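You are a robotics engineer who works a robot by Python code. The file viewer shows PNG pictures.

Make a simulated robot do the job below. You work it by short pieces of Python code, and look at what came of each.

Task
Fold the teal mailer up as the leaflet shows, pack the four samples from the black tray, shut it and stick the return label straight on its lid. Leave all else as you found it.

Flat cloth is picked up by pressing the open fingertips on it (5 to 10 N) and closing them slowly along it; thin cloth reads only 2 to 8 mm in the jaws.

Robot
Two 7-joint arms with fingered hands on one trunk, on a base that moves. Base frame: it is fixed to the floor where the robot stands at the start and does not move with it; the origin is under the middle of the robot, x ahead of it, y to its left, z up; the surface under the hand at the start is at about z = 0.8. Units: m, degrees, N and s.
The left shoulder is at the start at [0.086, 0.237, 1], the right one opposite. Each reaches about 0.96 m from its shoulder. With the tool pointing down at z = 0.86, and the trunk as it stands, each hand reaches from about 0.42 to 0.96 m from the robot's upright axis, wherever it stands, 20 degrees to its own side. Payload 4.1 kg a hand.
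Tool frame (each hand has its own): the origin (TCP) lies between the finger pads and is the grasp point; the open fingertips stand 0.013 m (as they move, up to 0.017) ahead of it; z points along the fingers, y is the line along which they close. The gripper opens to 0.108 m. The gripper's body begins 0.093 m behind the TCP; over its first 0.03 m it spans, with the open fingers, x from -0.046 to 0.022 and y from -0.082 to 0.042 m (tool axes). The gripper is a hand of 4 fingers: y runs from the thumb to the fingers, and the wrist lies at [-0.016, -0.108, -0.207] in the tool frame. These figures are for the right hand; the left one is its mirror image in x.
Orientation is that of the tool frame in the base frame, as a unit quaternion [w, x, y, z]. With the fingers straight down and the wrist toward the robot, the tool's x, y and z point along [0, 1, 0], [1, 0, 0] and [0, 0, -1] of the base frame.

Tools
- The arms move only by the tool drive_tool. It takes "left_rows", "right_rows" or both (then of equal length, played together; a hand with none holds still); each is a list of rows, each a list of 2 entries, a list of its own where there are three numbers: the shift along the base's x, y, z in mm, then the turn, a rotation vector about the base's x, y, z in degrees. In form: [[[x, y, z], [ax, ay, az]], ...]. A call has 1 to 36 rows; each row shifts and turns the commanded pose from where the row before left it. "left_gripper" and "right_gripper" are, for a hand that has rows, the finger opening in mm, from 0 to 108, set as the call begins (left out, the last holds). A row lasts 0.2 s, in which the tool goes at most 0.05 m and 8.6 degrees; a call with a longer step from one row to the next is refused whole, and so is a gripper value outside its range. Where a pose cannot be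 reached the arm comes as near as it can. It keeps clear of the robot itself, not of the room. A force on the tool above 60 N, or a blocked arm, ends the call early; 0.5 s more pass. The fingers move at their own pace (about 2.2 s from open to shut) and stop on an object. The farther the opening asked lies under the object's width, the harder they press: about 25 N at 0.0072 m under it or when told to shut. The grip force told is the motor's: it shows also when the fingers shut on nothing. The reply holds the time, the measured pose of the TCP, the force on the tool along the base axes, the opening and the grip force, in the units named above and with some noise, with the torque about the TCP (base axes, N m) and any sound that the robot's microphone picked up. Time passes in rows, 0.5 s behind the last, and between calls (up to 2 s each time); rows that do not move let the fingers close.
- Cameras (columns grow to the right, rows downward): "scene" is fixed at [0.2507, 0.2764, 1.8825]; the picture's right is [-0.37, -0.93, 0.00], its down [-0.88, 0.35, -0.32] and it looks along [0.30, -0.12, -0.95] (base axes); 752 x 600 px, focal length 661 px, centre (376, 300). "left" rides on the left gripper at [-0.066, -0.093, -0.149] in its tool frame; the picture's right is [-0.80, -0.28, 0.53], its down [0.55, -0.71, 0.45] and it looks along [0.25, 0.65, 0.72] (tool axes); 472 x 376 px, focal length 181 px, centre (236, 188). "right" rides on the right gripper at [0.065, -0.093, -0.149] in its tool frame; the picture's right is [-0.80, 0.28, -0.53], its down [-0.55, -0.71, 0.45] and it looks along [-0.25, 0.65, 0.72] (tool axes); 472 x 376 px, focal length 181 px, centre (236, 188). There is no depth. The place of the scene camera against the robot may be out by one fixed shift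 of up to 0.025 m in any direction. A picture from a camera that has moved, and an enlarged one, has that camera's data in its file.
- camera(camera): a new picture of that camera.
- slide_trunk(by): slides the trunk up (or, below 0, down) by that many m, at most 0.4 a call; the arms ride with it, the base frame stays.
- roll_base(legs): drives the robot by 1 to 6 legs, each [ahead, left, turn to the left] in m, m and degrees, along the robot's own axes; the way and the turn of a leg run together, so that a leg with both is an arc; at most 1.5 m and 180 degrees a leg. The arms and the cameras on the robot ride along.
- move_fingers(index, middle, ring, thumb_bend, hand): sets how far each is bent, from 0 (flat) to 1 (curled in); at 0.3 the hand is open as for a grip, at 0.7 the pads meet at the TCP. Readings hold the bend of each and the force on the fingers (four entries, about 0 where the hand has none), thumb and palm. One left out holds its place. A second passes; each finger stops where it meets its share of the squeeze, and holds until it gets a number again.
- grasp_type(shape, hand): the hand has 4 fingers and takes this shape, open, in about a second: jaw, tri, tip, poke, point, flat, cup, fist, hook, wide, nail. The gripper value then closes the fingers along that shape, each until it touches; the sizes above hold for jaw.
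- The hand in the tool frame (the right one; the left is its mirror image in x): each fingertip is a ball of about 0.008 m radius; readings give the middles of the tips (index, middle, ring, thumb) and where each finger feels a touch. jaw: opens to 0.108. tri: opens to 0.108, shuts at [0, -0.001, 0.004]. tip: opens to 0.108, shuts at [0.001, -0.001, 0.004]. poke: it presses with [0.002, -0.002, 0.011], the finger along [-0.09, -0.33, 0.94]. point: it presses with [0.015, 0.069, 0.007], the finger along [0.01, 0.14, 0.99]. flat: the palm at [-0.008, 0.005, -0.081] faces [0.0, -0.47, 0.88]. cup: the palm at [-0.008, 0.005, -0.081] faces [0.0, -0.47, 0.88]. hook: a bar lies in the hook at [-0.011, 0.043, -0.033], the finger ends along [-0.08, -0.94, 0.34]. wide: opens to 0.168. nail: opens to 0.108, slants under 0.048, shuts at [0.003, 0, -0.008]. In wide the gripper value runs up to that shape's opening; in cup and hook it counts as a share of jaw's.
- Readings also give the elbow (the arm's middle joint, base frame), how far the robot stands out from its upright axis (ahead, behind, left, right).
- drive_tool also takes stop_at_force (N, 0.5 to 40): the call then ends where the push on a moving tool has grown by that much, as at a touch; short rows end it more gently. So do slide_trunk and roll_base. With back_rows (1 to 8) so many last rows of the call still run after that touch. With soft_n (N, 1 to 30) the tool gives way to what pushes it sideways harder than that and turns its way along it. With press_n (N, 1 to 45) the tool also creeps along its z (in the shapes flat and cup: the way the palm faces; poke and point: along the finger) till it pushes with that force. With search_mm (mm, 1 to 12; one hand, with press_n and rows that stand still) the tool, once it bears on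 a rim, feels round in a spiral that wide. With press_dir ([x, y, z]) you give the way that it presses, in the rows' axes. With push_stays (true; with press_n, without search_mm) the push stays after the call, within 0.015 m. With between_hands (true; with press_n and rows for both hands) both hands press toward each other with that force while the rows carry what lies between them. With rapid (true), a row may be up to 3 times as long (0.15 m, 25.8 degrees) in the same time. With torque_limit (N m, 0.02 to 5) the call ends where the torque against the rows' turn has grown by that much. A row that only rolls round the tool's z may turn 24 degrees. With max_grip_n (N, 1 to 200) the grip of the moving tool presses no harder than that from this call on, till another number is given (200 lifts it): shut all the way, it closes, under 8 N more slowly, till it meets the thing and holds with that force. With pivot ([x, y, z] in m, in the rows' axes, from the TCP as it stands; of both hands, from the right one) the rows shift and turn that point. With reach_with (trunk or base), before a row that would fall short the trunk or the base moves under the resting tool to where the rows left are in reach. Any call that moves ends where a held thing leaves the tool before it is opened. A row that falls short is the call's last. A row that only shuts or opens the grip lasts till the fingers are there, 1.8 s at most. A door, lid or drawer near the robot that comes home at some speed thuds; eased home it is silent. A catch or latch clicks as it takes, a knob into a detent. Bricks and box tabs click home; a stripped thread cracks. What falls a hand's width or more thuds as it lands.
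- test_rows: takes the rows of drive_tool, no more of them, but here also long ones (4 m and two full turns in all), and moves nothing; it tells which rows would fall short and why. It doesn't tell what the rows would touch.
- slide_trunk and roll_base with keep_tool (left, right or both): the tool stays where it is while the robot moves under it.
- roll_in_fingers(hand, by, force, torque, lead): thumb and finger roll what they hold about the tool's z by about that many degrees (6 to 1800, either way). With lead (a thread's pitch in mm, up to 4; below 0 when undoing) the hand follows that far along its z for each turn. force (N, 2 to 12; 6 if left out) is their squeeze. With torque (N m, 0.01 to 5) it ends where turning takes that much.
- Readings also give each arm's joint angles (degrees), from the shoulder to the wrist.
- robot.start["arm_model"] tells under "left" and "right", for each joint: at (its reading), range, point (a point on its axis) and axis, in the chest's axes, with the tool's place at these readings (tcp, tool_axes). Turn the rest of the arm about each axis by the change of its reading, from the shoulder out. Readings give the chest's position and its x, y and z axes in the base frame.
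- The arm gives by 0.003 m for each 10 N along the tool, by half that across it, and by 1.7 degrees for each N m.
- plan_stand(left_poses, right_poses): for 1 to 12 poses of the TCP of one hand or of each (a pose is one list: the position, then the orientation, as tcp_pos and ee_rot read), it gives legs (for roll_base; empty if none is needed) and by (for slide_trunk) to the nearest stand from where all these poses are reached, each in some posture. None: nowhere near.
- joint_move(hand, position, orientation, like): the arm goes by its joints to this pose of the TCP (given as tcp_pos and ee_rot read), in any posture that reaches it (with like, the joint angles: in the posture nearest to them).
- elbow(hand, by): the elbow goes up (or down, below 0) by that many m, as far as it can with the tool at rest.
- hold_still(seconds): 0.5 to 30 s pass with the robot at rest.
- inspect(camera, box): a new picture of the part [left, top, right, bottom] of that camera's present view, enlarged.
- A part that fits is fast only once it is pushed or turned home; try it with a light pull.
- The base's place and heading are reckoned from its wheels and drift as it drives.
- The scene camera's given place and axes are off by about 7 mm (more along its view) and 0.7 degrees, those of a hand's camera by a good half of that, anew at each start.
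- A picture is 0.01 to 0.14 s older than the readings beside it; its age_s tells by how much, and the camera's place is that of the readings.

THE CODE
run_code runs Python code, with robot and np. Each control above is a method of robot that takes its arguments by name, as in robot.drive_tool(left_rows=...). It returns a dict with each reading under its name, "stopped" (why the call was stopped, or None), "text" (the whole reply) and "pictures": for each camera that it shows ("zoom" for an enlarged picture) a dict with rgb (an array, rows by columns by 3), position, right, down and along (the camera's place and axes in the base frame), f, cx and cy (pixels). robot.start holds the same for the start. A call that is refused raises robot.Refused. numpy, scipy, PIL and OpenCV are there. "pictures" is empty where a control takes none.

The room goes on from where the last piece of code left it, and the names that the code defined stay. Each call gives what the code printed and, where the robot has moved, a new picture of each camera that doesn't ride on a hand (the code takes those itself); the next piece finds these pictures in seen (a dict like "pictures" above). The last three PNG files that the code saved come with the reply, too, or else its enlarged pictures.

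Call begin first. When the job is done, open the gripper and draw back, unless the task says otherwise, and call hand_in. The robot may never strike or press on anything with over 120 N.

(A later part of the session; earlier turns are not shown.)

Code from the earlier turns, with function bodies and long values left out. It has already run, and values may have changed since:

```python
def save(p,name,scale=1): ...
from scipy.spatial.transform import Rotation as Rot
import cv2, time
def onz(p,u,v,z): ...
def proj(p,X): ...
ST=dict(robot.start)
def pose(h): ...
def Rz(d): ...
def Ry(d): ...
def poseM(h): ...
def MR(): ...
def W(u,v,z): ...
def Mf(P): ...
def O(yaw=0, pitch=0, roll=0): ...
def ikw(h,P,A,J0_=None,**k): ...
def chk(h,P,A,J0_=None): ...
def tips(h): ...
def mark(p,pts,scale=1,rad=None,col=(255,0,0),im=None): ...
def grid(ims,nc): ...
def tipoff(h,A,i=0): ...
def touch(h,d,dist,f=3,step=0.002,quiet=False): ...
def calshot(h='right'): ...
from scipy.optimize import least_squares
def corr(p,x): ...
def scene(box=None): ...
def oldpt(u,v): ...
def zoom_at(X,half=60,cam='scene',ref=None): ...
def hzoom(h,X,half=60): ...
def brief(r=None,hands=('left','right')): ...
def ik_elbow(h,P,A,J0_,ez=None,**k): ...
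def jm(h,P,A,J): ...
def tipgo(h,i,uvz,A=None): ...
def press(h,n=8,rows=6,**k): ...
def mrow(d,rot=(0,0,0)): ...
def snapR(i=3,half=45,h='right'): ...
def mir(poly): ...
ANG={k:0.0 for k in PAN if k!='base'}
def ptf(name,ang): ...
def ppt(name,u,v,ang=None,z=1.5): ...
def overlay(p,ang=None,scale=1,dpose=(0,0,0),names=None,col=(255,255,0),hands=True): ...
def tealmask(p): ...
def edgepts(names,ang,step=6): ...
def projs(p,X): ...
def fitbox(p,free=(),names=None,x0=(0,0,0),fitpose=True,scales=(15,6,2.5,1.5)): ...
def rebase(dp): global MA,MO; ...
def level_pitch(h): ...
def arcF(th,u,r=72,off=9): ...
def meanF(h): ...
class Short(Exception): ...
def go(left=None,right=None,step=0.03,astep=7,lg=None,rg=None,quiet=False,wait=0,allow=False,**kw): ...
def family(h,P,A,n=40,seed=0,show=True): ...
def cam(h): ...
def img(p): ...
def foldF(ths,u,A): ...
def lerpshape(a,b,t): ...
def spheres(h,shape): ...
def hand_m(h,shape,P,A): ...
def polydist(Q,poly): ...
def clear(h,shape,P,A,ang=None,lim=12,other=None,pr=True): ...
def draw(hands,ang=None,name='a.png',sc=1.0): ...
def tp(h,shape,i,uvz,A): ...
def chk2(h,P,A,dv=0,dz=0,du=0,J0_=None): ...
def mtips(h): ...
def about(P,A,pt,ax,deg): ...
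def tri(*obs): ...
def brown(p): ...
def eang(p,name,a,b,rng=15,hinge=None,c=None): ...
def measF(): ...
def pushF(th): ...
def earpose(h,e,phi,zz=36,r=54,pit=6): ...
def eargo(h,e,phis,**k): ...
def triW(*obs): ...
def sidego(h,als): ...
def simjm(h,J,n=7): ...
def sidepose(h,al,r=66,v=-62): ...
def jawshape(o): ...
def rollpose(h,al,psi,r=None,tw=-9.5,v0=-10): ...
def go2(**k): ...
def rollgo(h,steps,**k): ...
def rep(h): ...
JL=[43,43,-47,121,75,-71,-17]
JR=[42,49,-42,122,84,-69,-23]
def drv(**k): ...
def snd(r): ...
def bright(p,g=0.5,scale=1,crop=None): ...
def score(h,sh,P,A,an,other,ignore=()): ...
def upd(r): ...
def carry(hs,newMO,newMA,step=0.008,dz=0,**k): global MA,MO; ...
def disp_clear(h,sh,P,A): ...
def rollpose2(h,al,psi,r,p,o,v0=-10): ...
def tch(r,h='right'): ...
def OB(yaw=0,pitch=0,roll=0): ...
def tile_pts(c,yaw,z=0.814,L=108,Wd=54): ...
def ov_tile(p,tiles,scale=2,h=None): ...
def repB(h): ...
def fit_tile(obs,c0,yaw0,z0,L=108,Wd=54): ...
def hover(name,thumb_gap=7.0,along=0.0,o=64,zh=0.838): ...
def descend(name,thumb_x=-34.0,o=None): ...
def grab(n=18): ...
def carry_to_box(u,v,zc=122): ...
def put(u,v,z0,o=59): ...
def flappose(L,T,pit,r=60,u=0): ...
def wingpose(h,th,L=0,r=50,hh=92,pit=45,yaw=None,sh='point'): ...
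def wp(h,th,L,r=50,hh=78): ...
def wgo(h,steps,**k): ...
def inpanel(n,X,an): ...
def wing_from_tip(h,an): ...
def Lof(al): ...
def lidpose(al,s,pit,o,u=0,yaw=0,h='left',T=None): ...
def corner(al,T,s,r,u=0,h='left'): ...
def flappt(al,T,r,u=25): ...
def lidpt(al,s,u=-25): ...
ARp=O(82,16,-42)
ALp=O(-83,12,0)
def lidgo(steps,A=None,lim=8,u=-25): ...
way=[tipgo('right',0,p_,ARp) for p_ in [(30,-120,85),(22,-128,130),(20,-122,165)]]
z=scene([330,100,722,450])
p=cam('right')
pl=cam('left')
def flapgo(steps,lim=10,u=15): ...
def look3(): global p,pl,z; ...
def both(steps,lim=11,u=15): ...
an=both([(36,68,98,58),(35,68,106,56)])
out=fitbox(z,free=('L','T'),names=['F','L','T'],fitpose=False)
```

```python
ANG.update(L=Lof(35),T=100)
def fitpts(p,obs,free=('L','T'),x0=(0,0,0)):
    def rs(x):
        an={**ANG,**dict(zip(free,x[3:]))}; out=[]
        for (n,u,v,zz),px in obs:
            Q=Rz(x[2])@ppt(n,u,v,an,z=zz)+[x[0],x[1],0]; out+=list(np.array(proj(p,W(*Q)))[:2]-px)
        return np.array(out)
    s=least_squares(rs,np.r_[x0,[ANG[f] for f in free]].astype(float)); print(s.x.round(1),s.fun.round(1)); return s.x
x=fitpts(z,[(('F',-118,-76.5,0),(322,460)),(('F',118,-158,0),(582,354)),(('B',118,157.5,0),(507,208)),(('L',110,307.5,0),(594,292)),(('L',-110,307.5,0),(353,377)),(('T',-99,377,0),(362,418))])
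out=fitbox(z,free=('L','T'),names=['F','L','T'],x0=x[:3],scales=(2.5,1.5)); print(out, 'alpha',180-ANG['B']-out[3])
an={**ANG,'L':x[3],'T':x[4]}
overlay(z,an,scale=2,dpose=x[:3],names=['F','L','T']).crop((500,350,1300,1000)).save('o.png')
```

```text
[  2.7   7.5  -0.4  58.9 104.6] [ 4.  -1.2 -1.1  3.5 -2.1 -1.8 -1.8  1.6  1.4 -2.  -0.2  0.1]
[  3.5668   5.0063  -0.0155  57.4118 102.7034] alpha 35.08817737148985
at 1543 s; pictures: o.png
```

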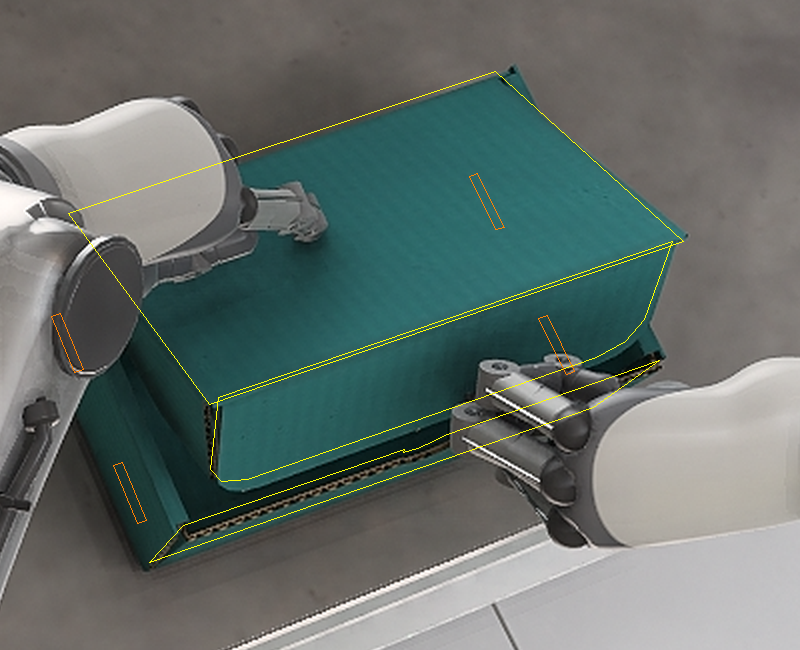

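```python
rebase([1.5,5,0])
an=both([(33,66,102,53),(31,64,106,50),(29.5,62,108,47)])
look3()
```

```text
frame [ 0.4608 -0.1082  0.    ] -2.2020033940120998
33 102 R [ 15. -73. 118.] [ 14.6 -71.7 118.3] [ 0.4 -3.   1. ] 2.8 L [-25.  30. 126.] [-24.1  28.5 126.2] [-0.2  0.6  1.3] 1.7
31 106 R [ 15. -70. 114.] [ 14.  -70.4 113.3] [ 0.6 -2.5  1.2] 2.7 L [-25.  30. 123.] [-25.5  30.7 122.7] [0.2 0.4 0.8] 0.8
29.5 108 R [ 15. -69. 112.] [ 17.  -70.  111.5] [-0.9 -2.4  0.7] 2.3 L [-25.  31. 121.] [-24.8  31.9 122.2] [-0.5  0.6  2. ] 2.1
at 1547 s; pictures: scene, l.png, b.png, z.png
```

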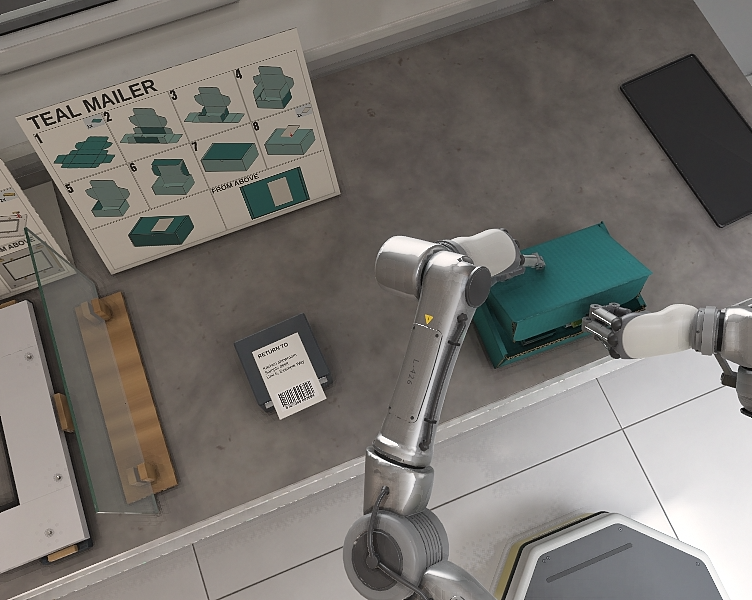

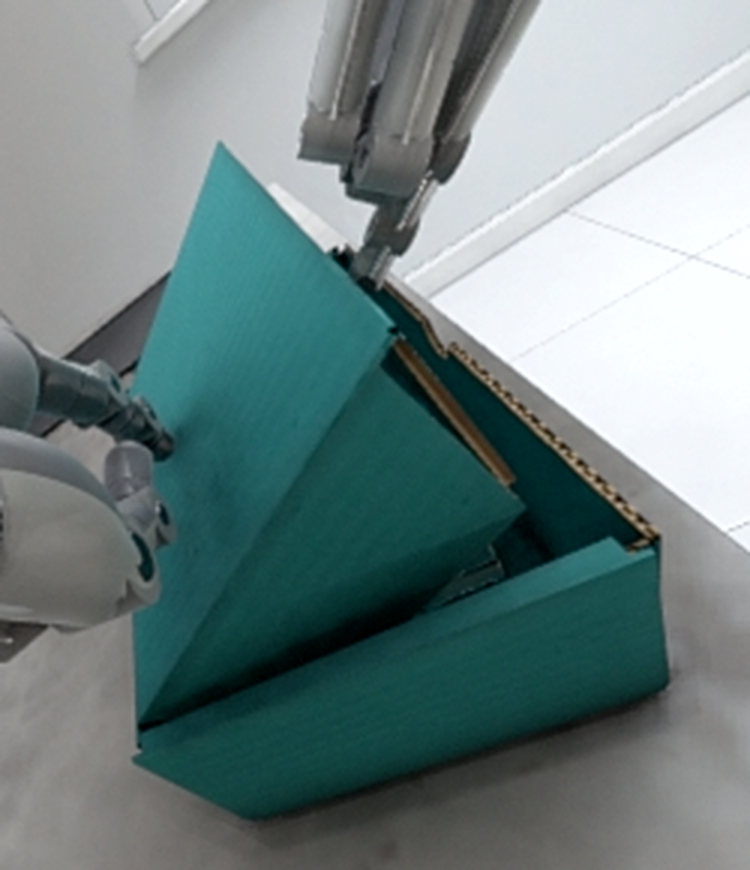

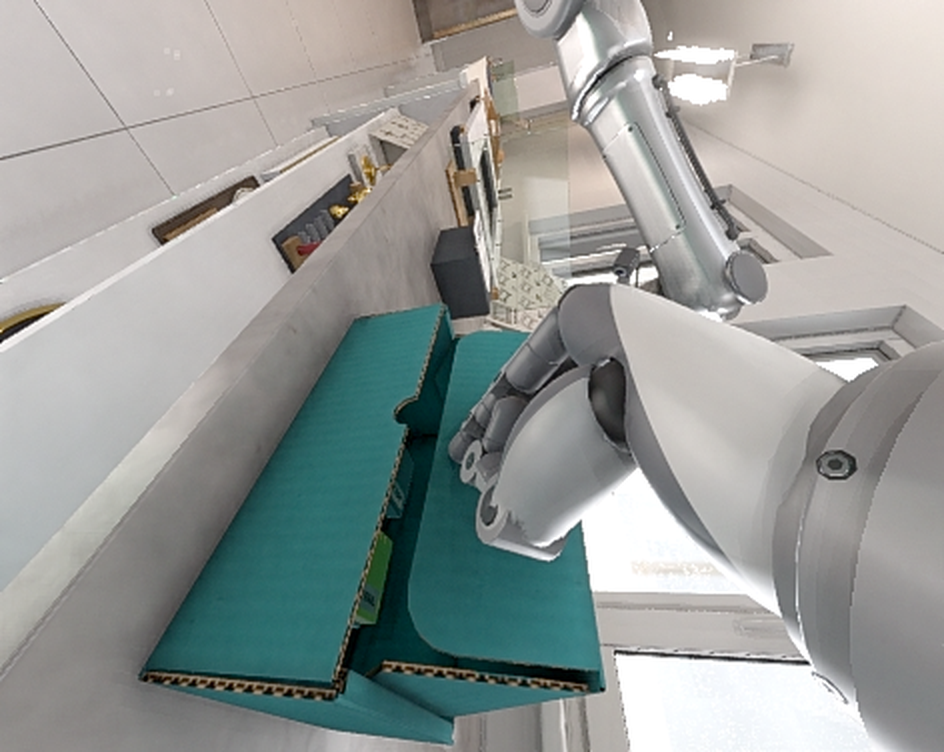

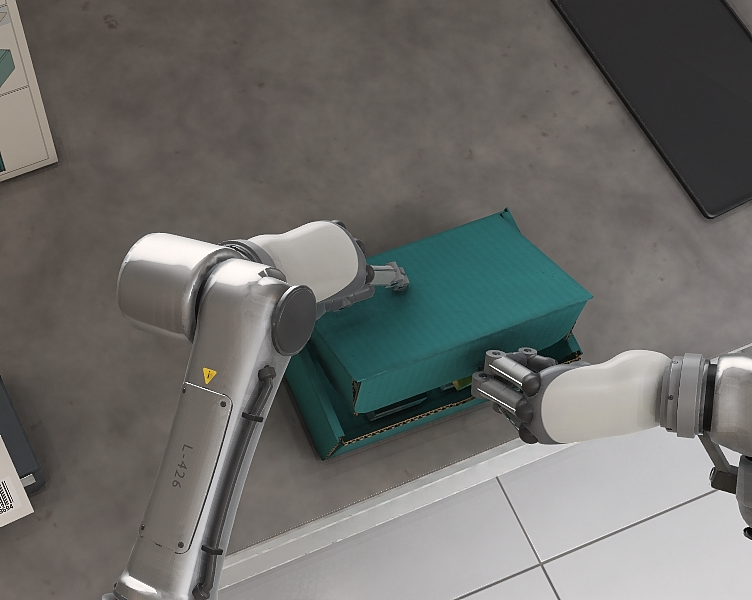

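```python
an=both([(27,66,104,45),(24.5,70,102,42),(22,74,100,39)])
look3()
```

```text
27 104 R [ 15. -73. 109.] [ 17.3 -72.1 107.4] [ 0.5 -2.2 -0.6] 2.6 L [-25.  25. 120.] [-22.5  27.  119.4] [-1.3  3.7  2.5] 4.0
24.5 102 R [ 15. -74. 106.] [ 12.  -74.6 106.8] [ 0.7 -2.7 -0.3] 2.5 L [-25.  20. 120.] [-24.5  19.3 118.6] [0.8 3.4 2.6] 4.3
22 100 R [ 15. -76. 102.] [ 13.3 -73.9 102.4] [-0.9 -2.2 -0.2] 2.2 L [-25.  15. 118.] [-28.7  15.1 119. ] [1.2 1.8 2.6] 2.9
at 1551 s; pictures: scene, l.png, b.png, z.png
```

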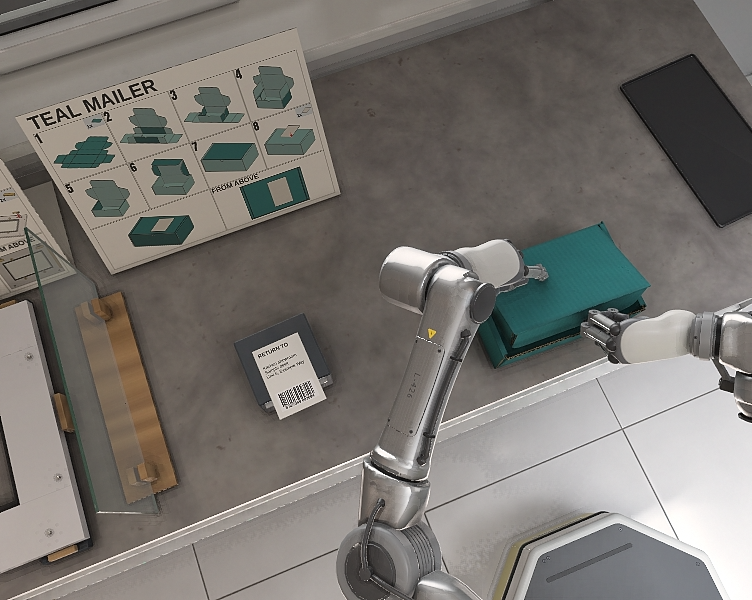

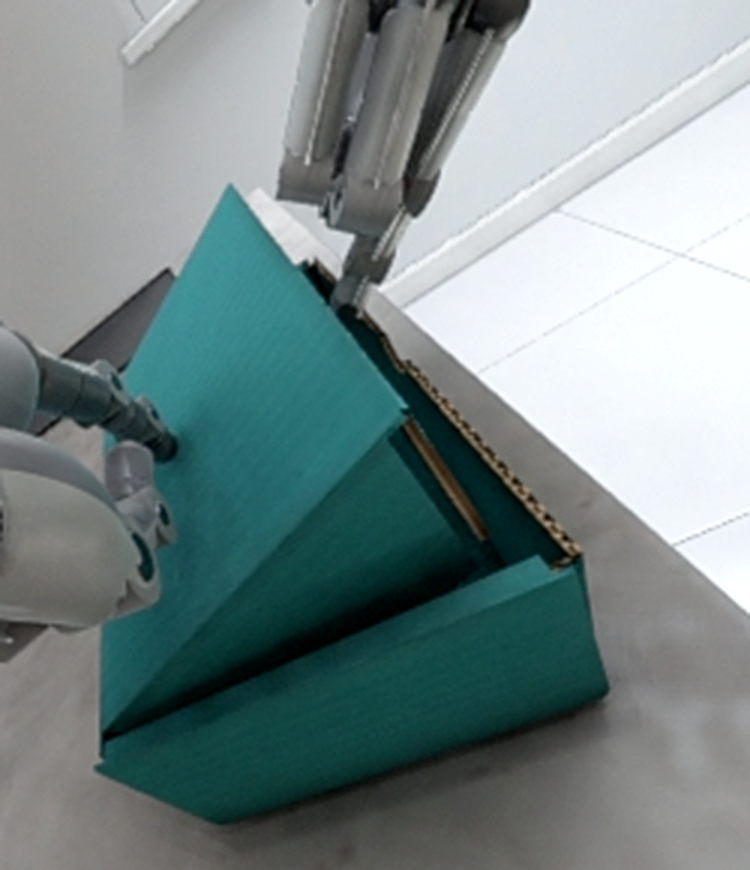

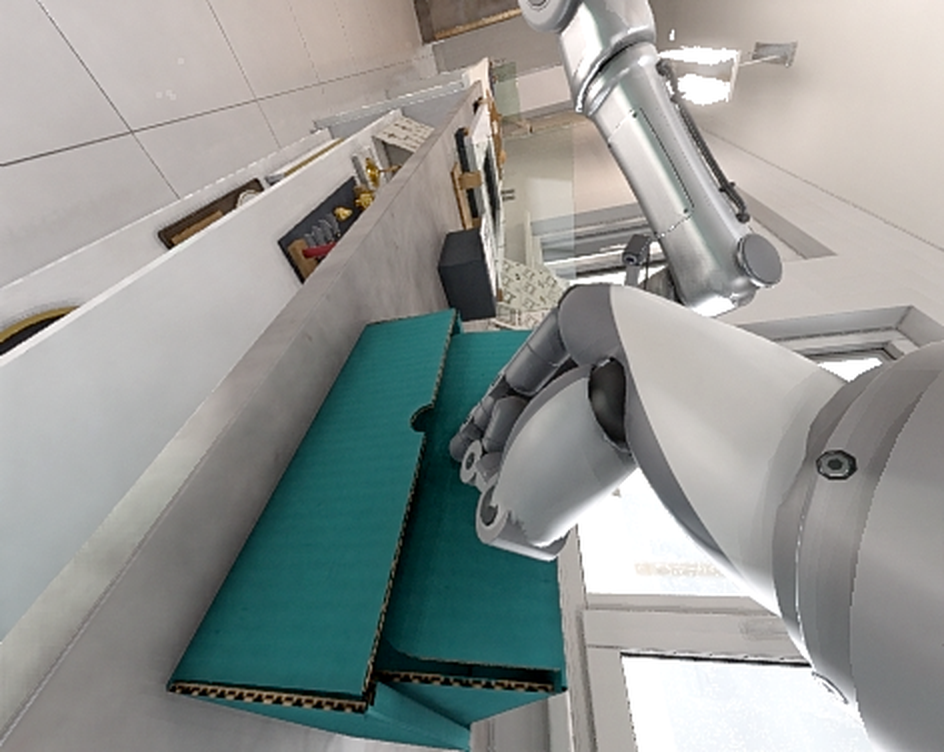

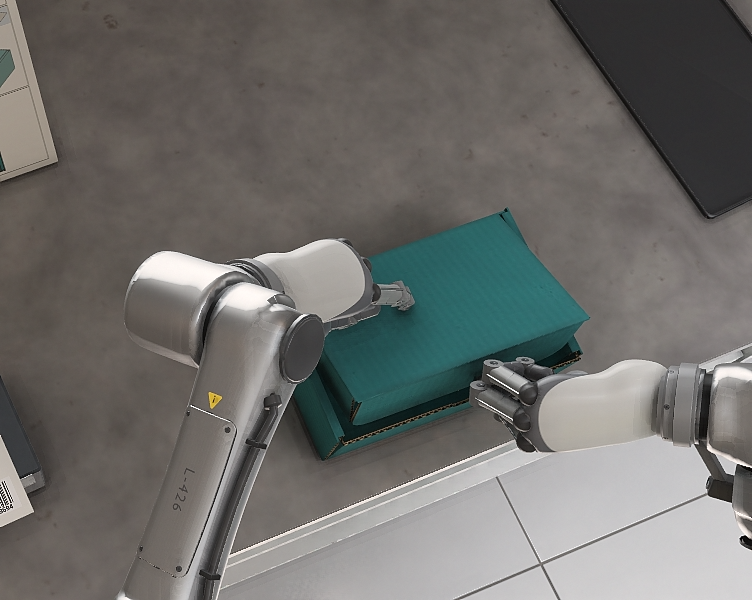

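```python
an=both([(19,80,96,33)])
go2(right=[tipgo('right',0,(15,-92,104),ARp),tipgo('right',0,(30,-112,118),ARp)],step=0.006,quiet=True,wait=1)
an=lidgo([(15,88),(11,96)])
look3()
```

```text
19 96 R [ 15. -78. 101.] [ 16.4 -78.4 100.9] [-0.4 -2.1 -0.6] 2.2 L [-25.   7. 117.] [-26.3   6.6 115.2] [-1.   2.6  3.1] 3.5
15 88 [-25.  -3. 114.] [-24.5  -0.8 115.1] [-0.2  1.7  1.8] [2.4, 0.1, 0.0, 0.0, 0.0, 0.0] R 0.0
11 96 [-25. -12. 110.] [-25.1 -14.5 109.3] [0.5 1.1 1.8] [1.7, 0.0, 0.0, 0.1, 0.0, 0.1] R 0.1
at 1556 s; pictures: scene, l.png, b.png, z.png
```

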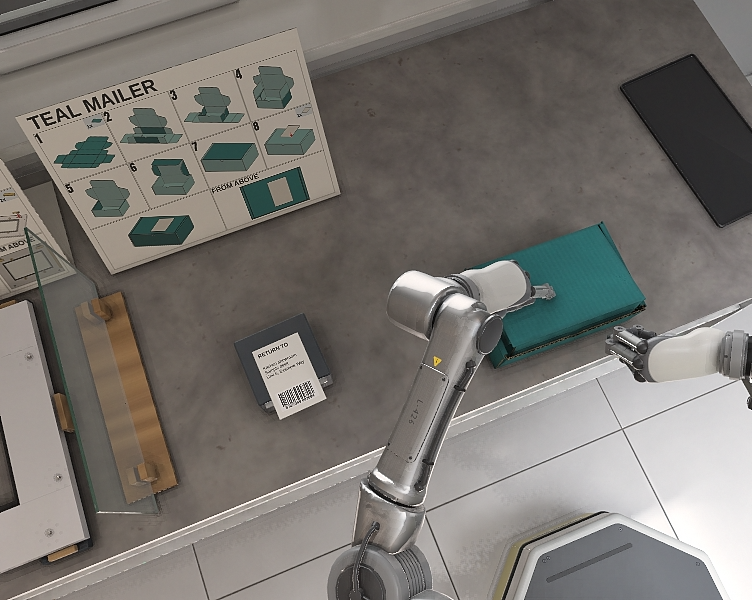

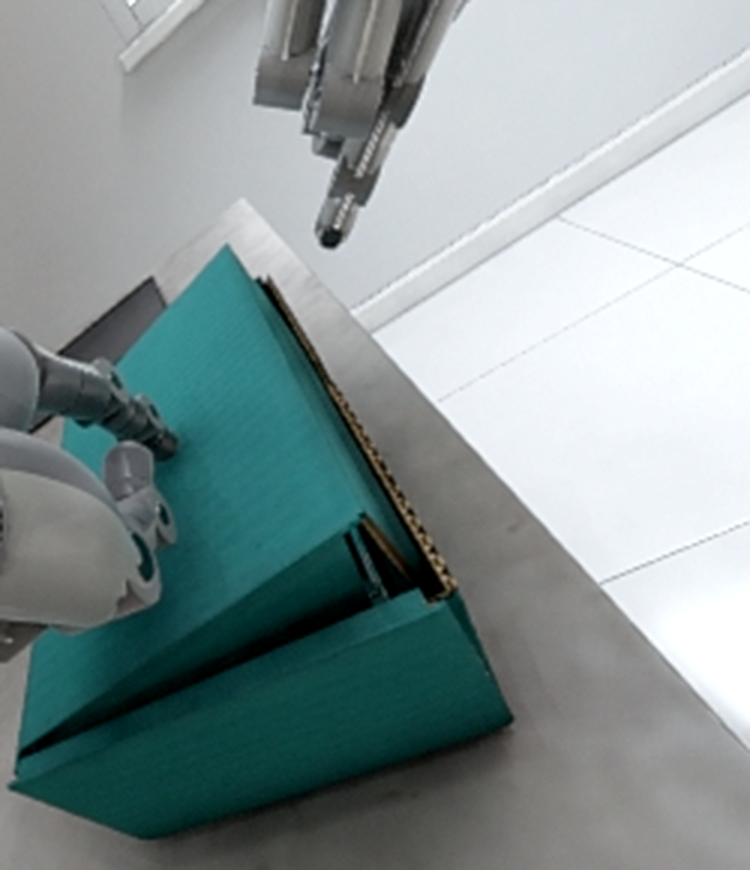

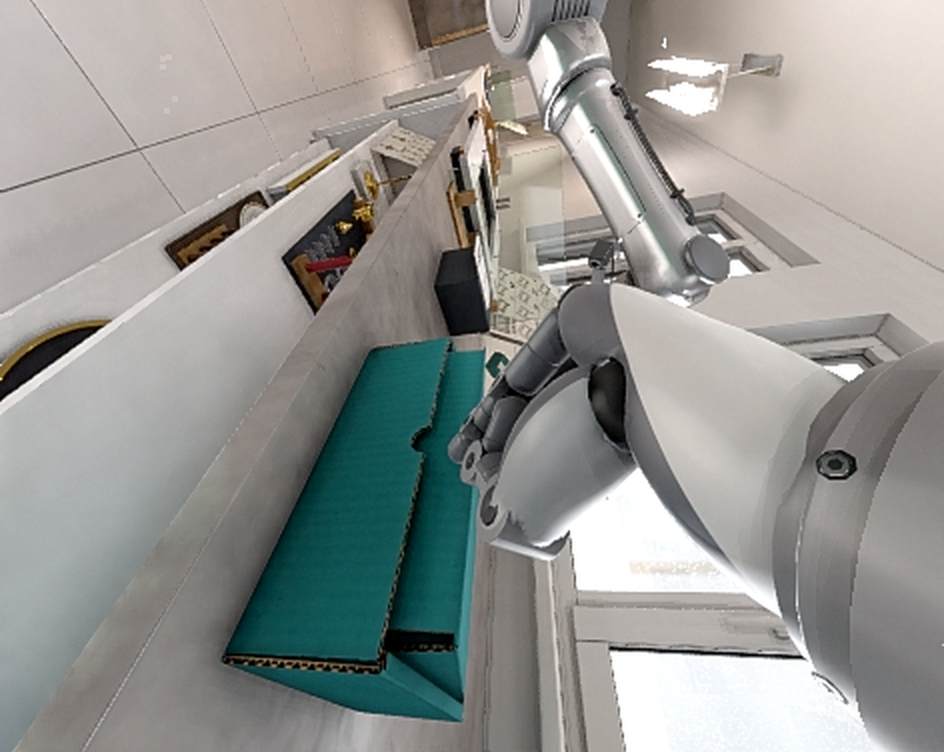

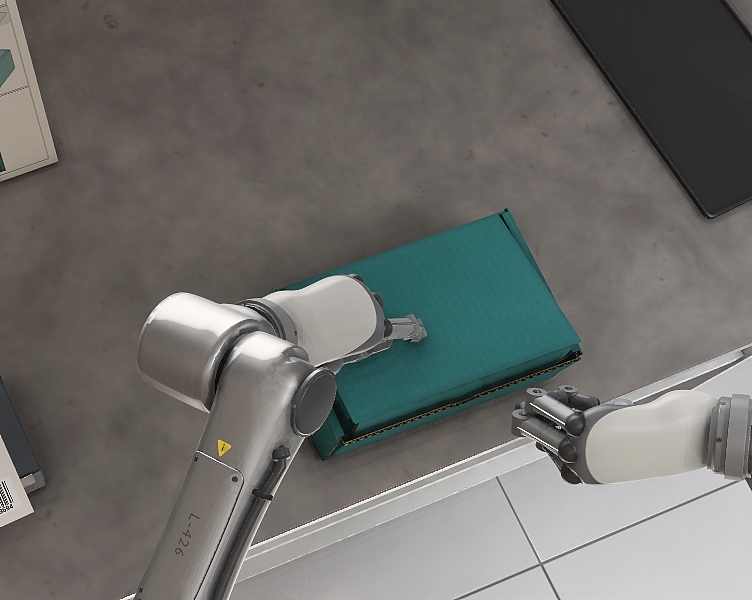

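```python
an=lidgo([(7,106),(4,114),(1.5,120)],u=-12)
r=touch('left',[0,0,-1],0.014,f=4,step=0.001)
print(mtips('left')[0],meanF('left'))
look3()
```

```text
7 106 [-12. -24. 104.] [-11.8 -24.6 103. ] [-0.4  0.7  1.4] [0.9, 0.0, 0.0, 0.0, 0.1, 0.0] R 0.0
4 114 [-12. -33.  99.] [-11.6 -31.6  99.8] [0.  1.5 1.3] [1.5, 0.1, 0.1, 0.1, 0.1, 0.0] R 0.1
1.5 120 [-12. -40.  95.] [-15.7 -40.3  91.9] [-0.1  0.5  1. ] [0.6, 0.0, 0.1, 0.0, 0.0, 0.1] R 0.1
STOPPED: stopped in row 13 (left hand): the force on the tool changed by as much as was asked; the commanded pose now l
L tcp [-79.9 -31.6  72.3] F [-1.2  0.2  2.2] op 0.0001 g 0.2 ff [3.0, 0.0, 0.0, 0.0, 0.0, 0.0] J [48, 44, -36, 99, 94, -68, -37] el [0.15 0.32 0.99]
Traceback (most recent call last):
  File "code208", line 3, in <module>
    print(mtips('left')[0],meanF('left'))
                           ~~~~~^^^^^^^^
  File "code34", line 10, in meanF
    def meanF(h): return MR().T@np.array(ST.get(h+'_mean force'))
                         ~~~~~~^~~~~~~~~~~~~~~~~~~~~~~~~~~~~~~~~~
ValueError: matmul: Input operand 1 does not have enough dimensions (has 0, gufunc core with signature (n?,k),(k,m?)->(n?,m?) requires 1)
at 1563 s; pictures: scene
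```

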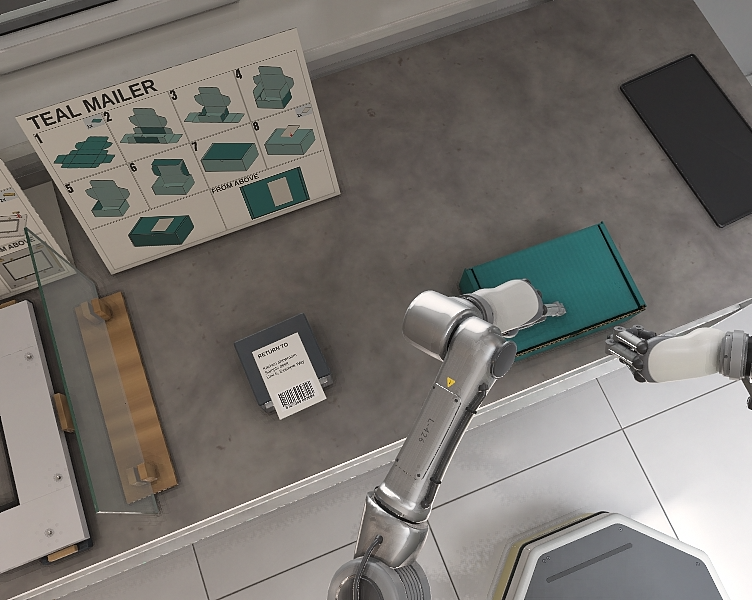

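```python
print(mtips('left')[0])
r=press('left',5)
print(mtips('left')[0])
upd(robot.hold_still(seconds=30)); print(mtips('left')[0],meanF('left'))
look3()
```

```text
[-12.  -38.2  87.3]
L tcp [-79.9 -31.8  70.1] F [-0.6  0.1  4.1] op 0.0001 g 0.0 ff [5.3, 0.0, 0.0, 0.0, 0.1, 0.1] J [48, 44, -36, 99, 94, -68, -37] el [0.15 0.32 0.99]
[-12.  -38.5  85.3]
[-12.1 -39.8  87.9] [0.2882 0.0511 4.9   ]
at 1595 s; pictures: scene, l.png, b.png, z.png
```

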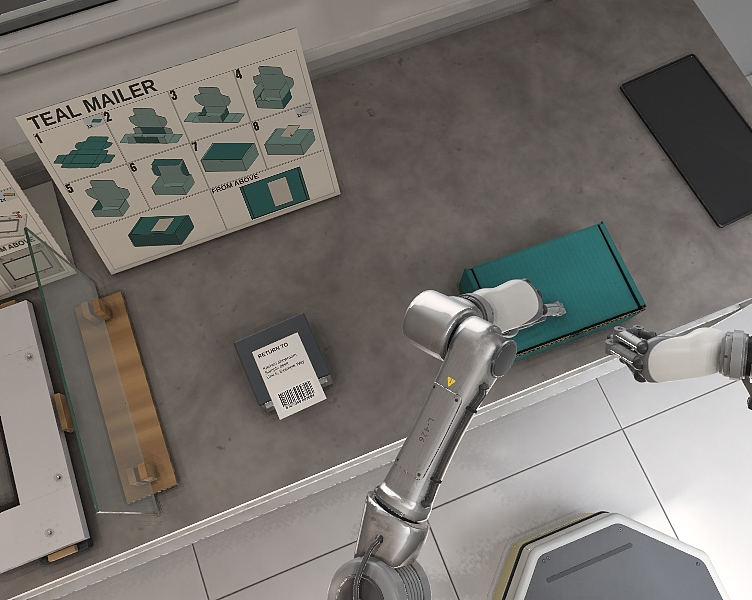

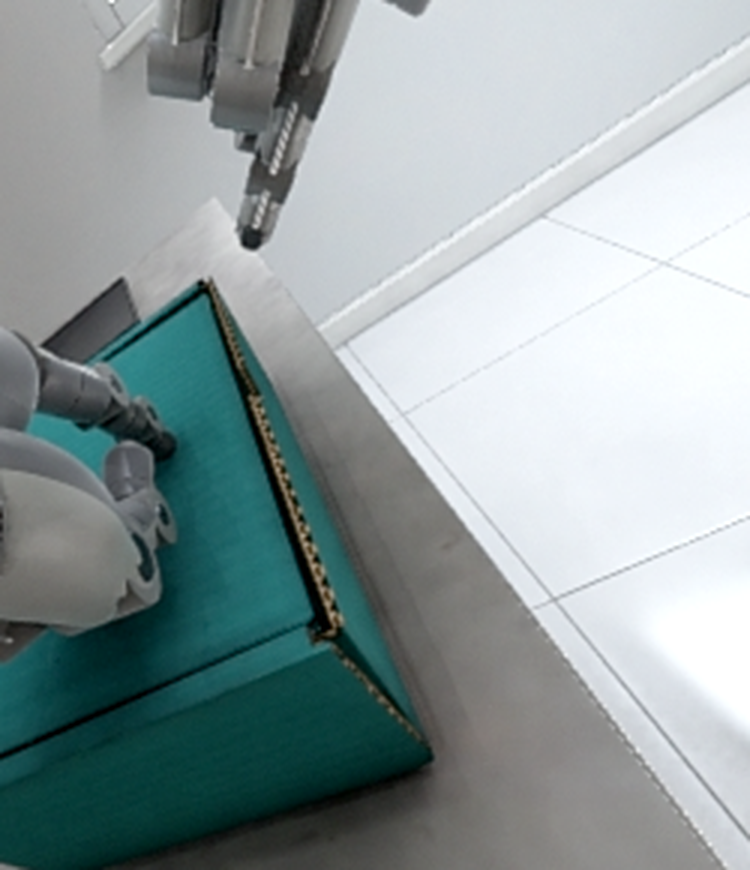

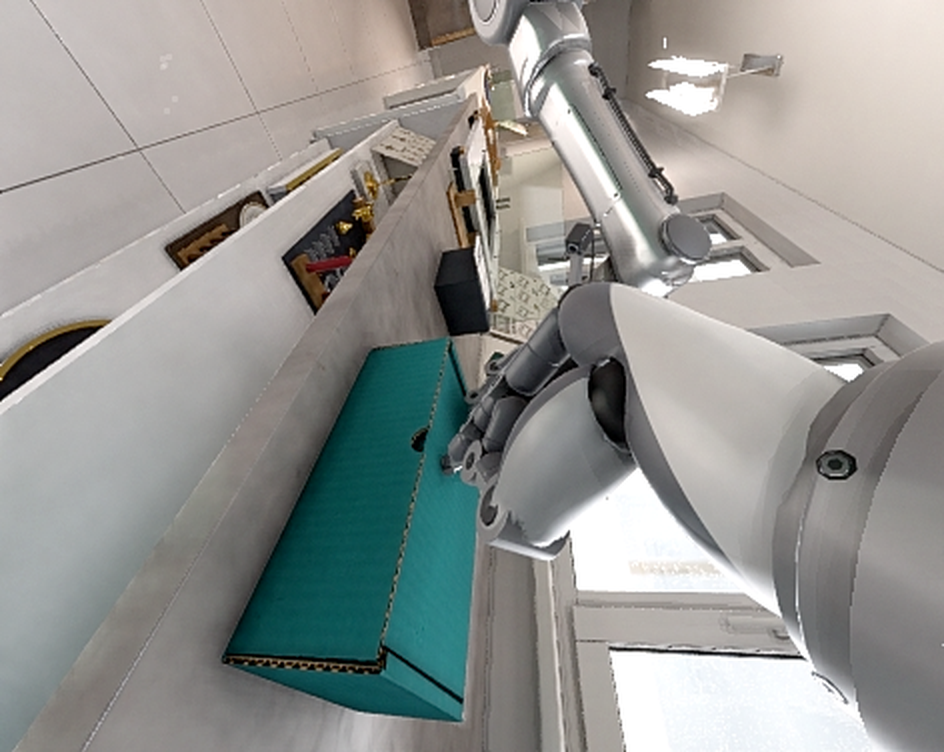

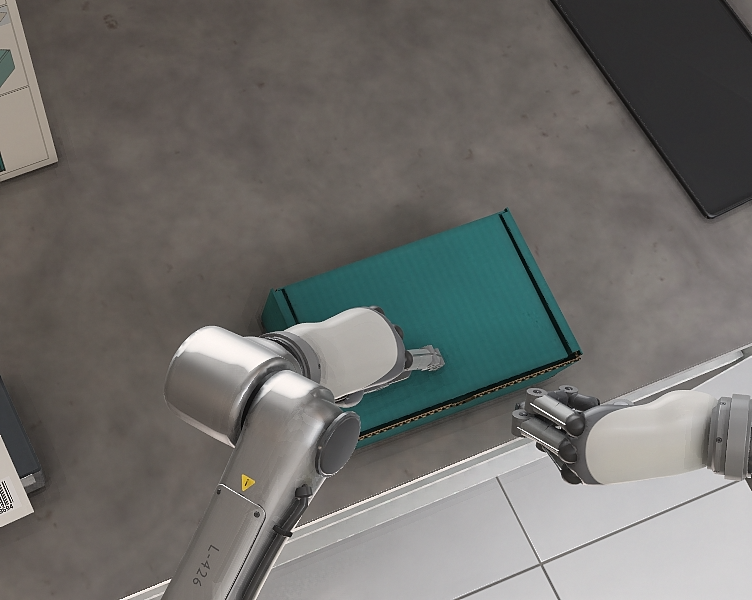

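```python
for i in range(3): upd(robot.hold_still(seconds=30))
print(mtips('left')[0],meanF('left'))
for zz in (90,94,100,112):
    go2(left=tipgo('left',0,(-12,-39,zz),ALp),step=0.003,quiet=True,wait=2); print(mtips('left')[0],meanF('left').round(1),ST['left_finger forces'][0])
go2(left=tipgo('left',0,(-60,-30,190),ALp),step=0.02,quiet=True,wait=2)
upd(robot.hold_still(seconds=5))
look3()
```

```text
[-11.5 -41.   87.1] [-0.1395 -0.0154  4.81  ]
[-13.4 -38.   85.5] [ 0.8 -0.7  2.1] 2.5
[-13.  -38.2  95.2] [-0.3  0.4  0.4] 0.0
[-10.7 -40.2  97. ] [ 0.  -0.1  0.1] 0.0
[-12.  -39.7 112.8] [-0.3  0.3 -0.2] 0.0
at 1696 s; pictures: scene, l.png, b.png, z.png
```

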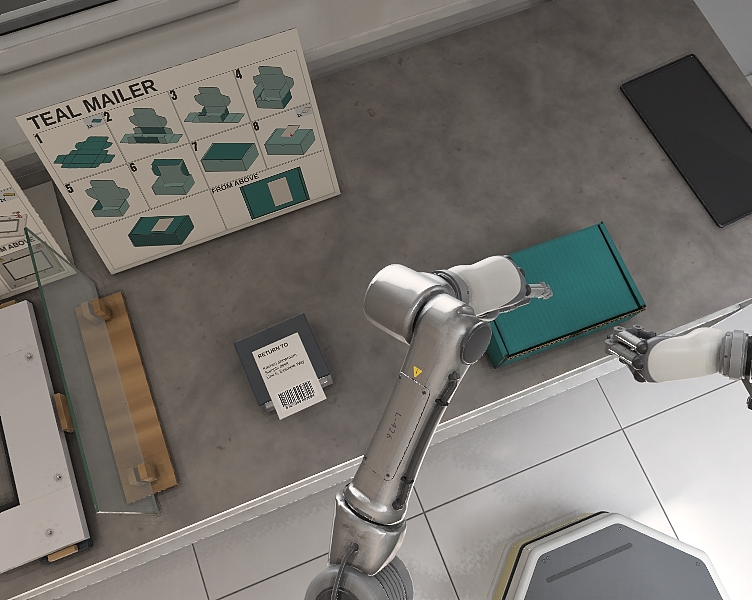

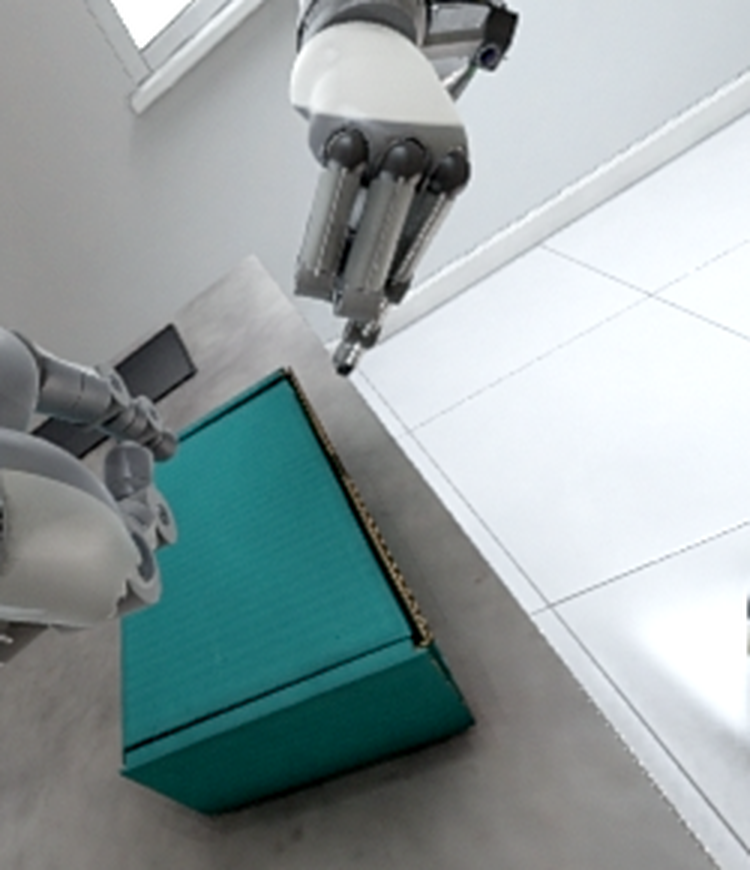

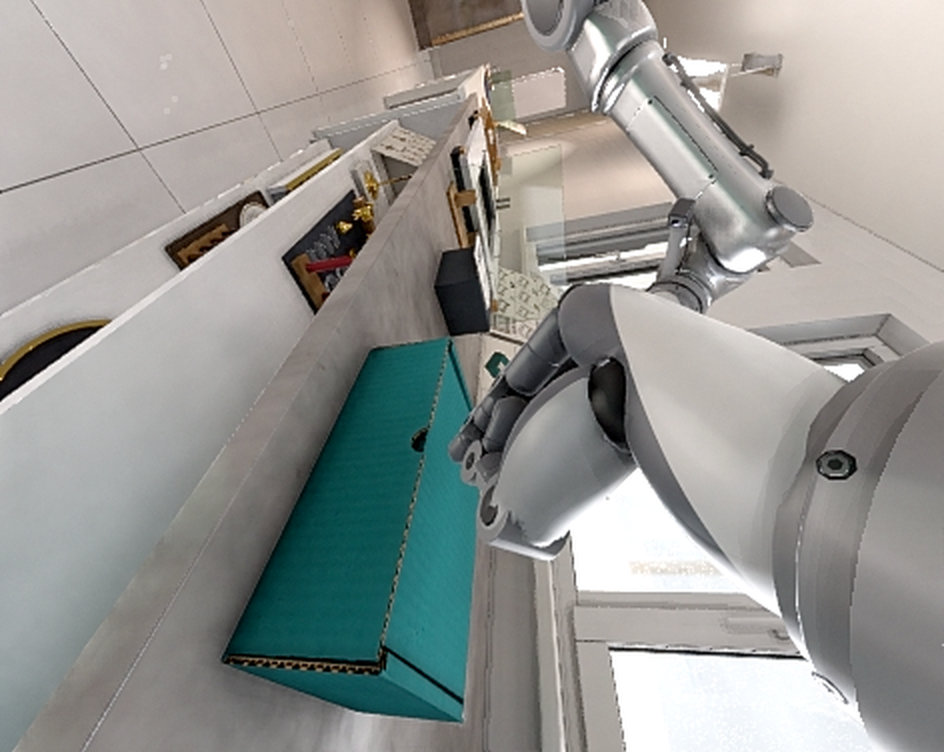

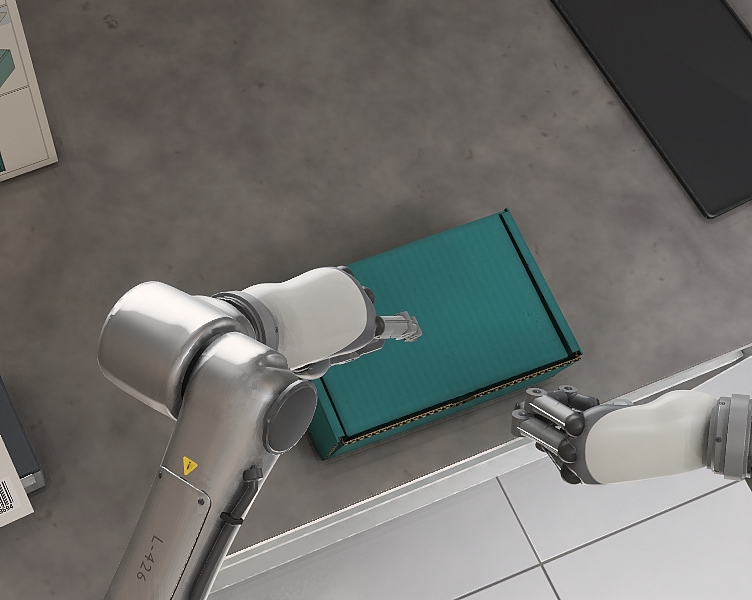

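```python
a=scene([215,300,355,430]); save(a,'a.png')
b=scene([200,90,345,235]); save(b,'b.png')
pr=robot.inspect(camera='right',box=[195,110,275,180])['pictures']['zoom']; bright(pr,0.6,1).save('c.png')
```

```text
at 1696 s; pictures: a.png, b.png, c.png
```

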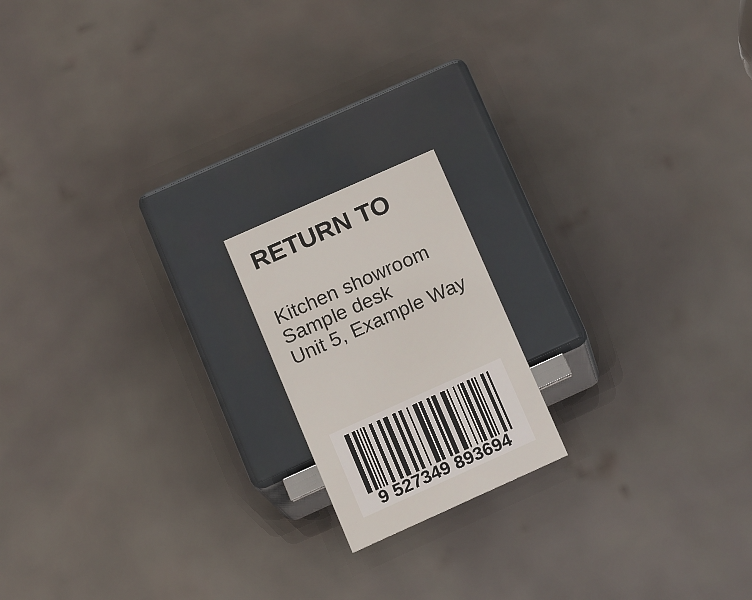

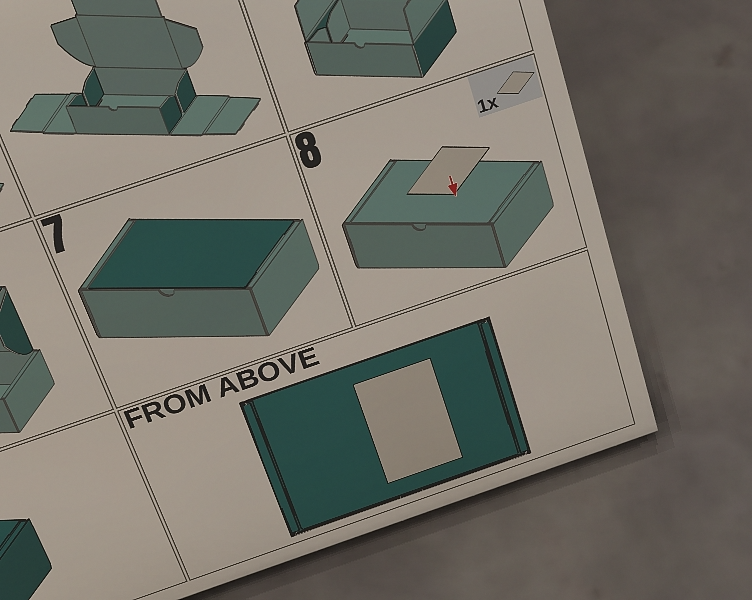

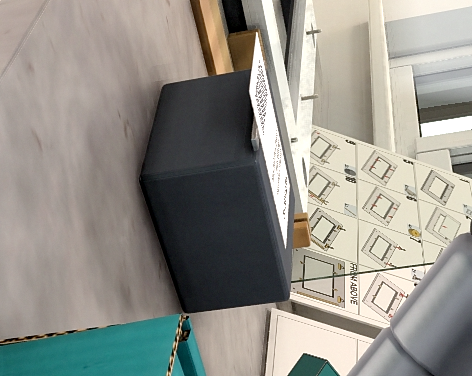

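```python
H=cv2.getPerspectiveTransform(np.float32([(241,404),(489,318),(530,453),(292,536)]),np.float32([(-122,78),(122,78),(122,-78),(-122,-78)]))
print(cv2.perspectiveTransform(np.float32([[(354,385),(430,358),(462,457),(389,483)]]),H).round(1))
lab_px=[(224,241),(434,150),(568,455),(353,552)]
for px,zz in zip(lab_px,(0.858,0.858,0.895,0.895)): print(onz(a,*px,zz).round(4))
AG=OB(0,73.4,0); PG=np.array([0.443,0.328,0.891])
for J0_ in (JL,[20,20,0,100,60,-20,-40],[10,20,-20,100,-20,-20,20],[10,20,20,100,100,30,-100]):
    chk('left',PG,AG,J0_); chk('left',W(20,-45,112),O(0,72,0),J0_)
print(robot.test_rows(left_rows=[[((np.array([0.40,0.20,1.02])-ST['left_tcp_pos'])*1000).tolist(),np.degrees((Rot.from_matrix(OB(-30,50,0))*pose('left')[1].inv()).as_rotvec()).tolist()]])['text'])
```

```text
[[[-17.2  57.7]
  [ 58.2  58.3]
  [ 58.  -56.7]
  [-16.6 -57.3]]]
[0.5483 0.3731 0.858 ]
[0.552  0.2959 0.858 ]
[0.4295 0.29   0.895 ]
[0.4259 0.3641 0.895 ]
left J [ -2  24   7 106  39   4 -14] err 0.0000 margin 38 elbow [-0.12  0.27  0.79] wrist [-442. -267.   41.]
left J [ -8 -23 -19 109   2   1 -40] err 0.0783 margin 0 elbow [-0.16 -0.04  0.79] wrist [ -51. -286.   33.]
left J [ -2  25   8 109  59   2 -32] err 0.0000 margin 35 elbow [-0.12  0.28  0.8 ] wrist [-442. -267.   41.]
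left J [ -8 -23 -19 110   5   0 -43] err 0.0781 margin 0 elbow [-0.16 -0.04  0.79] wrist [ -50. -286.   33.]
left J [ 1 19  9 97 -8 11 28] err 0.0000 margin 42 elbow [-0.11  0.25  0.78] wrist [-442. -267.   41.]
left J [ -8 -23 -19 109   3   0 -40] err 0.0783 margin 0 elbow [-0.16 -0.04  0.79] wrist [ -51. -286.   33.]
left J [ -3  33   7 110  94   7 -61] err 0.0000 margin 34 elbow [-0.13  0.33  0.82] wrist [-442. -267.   41.]
left J [  21   18  -47  120  114   59 -110] err 0.0000 margin 24 elbow [0.02 0.2  0.8 ] wrist [   4. -278.   68.]
every row is in reach
left fingertips at the last pose, as now bent (base frame): [[0.43, 0.166, 1.072], [0.36, 0.236, 1.053], [0.363, 0.253, 1.056], [0.394, 0.191, 1.065]]
at 1696 s; pictures: scene
```

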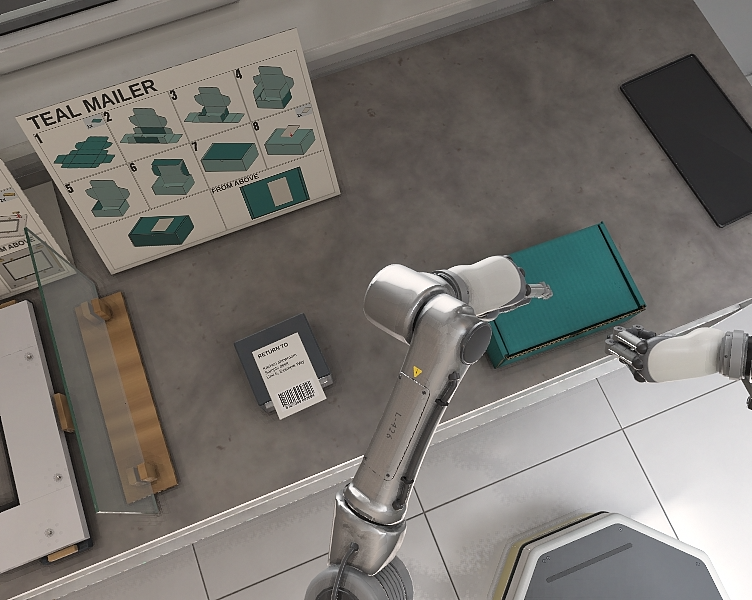

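```python
for dz in (0,0.12,0.22,0.3):
  for dx in (0,0.05):
    print('trunk down',dz,'back',dx); s_=np.array([dx,0,dz])
    for P_,A_,J0_ in [(np.array([0.443,0.328,0.886]),OB(0,72,0),[5,20,0,100,30,-25,-10]),(W(-200,-45,150),O(0,72,0),[10,0,-20,110,-20,-30,20]),(W(20,-45,115),O(0,70,0),[20,0,-40,115,-50,-50,50])]:
        J,err,mg,pts=ikw('left',P_+s_,A_,J0_); print('   ',np.round(J).astype(int),'err %.3f mg %.0f'%(err,mg),(pts[3]-s_).round(2))
    T=tp('right','poke',0,(20,45,92),O(85,25,0)); J,err,mg,pts=ikw('right',T[0]+s_,T[1],JR); print('  R',np.round(J).astype(int),'err %.3f mg %.0f'%(err,mg),(pts[3]-s_).round(2))
```

```text
trunk down 0 back 0
    [ -1  24   7 106  34   3 -10] err 0.000 mg 38 [-0.12  0.27  0.79]
    [  1   1  -6 113 -51  -7  51] err 0.000 mg 24 [-0.11  0.12  0.76]
    [ 21  15 -51  99 -79 -56  91] err 0.000 mg 38 [0.02 0.18 0.8 ]
  R [ 55  27 -30  77  94 -66 -47] err 0.000 mg 49 [ 0.19 -0.47  0.98]
trunk down 0 back 0.05
    [  5  25   6  98  37   4 -13] err 0.000 mg 46 [-0.12  0.27  0.8 ]
    [  8  -1  -3 105 -45  -5  43] err 0.000 mg 22 [-0.11  0.1   0.77]
    [ 26  15 -49  91 -78 -54  96] err 0.000 mg 38 [0.   0.17 0.81]
  R [ 62  21 -26  58  95 -70 -57] err 0.000 mg 44 [ 0.17 -0.42  1.01]
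trunk down 0.12 back 0
    [  4  25  13 116  18 -14   8] err 0.000 mg 28 [-0.08  0.28  0.68]
    [ 14  25 -19 125 -41 -38  58] err 0.000 mg 19 [-0.02  0.26  0.69]
    [ 28  12 -47 112 -63 -61  68] err 0.000 mg 32 [0.07 0.15 0.7 ]
  R [ 64  31 -29  81  98 -69 -36] err 0.000 mg 46 [ 0.21 -0.48  0.92]
trunk down 0.12 back 0.05
    [ 11  24  13 109  23 -14   1] err 0.000 mg 35 [-0.08  0.27  0.69]
    [ 18  21 -16 117 -39 -33  54] err 0.000 mg 27 [-0.04  0.23  0.69]
    [ 33  14 -45 104 -61 -58  74] err 0.000 mg 37 [0.05 0.16 0.72]
  R [ 70  25 -27  63  98 -73 -47] err 0.000 mg 42 [ 0.19 -0.44  0.95]
trunk down 0.22 back 0
    [ 11  32  14 121  13 -26  21] err 0.000 mg 23 [-0.04  0.32  0.61]
    [ 27  32 -20 133 -26 -56  51] err 0.000 mg 11 [0.07 0.29 0.65]
    [ 39   9 -43 118 -50 -70  54] err 0.000 mg 26 [0.12 0.12 0.64]
  R [ 73  33 -28  79 101 -73 -31] err 0.000 mg 42 [ 0.23 -0.48  0.88]
trunk down 0.22 back 0.05
    [ 18  29  14 114  18 -27  11] err 0.000 mg 30 [-0.04  0.29  0.62]
    [ 30  27 -16 124 -24 -49  47] err 0.000 mg 20 [0.04 0.26 0.64]
    [ 43  12 -42 111 -48 -66  60] err 0.000 mg 33 [0.1  0.13 0.66]
  R [ 79  27 -26  60 101 -77 -42] err 0.000 mg 38 [ 0.2  -0.43  0.91]
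trunk down 0.3 back 0
    [ 17  39  15 123  15 -36  26] err 0.000 mg 21 [0.   0.35 0.57]
    [ 39  32 -15 135 -15 -67  42] err 0.000 mg 9 [0.13 0.27 0.61]
    [ 49   7 -38 120 -42 -77  45] err 0.000 mg 24 [0.17 0.09 0.61]
  R [ 81  34 -27  73 104 -77 -29] err 0.000 mg 38 [ 0.24 -0.47  0.86]
trunk down 0.3 back 0.05
    [ 25  34  15 116  19 -36  15] err 0.000 mg 28 [0.   0.32 0.57]
    [ 41  29 -13 126 -14 -60  40] err 0.000 mg 18 [0.09 0.25 0.61]
    [ 52  11 -38 113 -39 -72  51] err 0.000 mg 31 [0.14 0.11 0.63]
  R [ 88  27 -25  52 102 -81 -41] err 0.000 mg 34 [ 0.2  -0.41  0.89]
at 1696 s; pictures: none, as the robot has not moved
```

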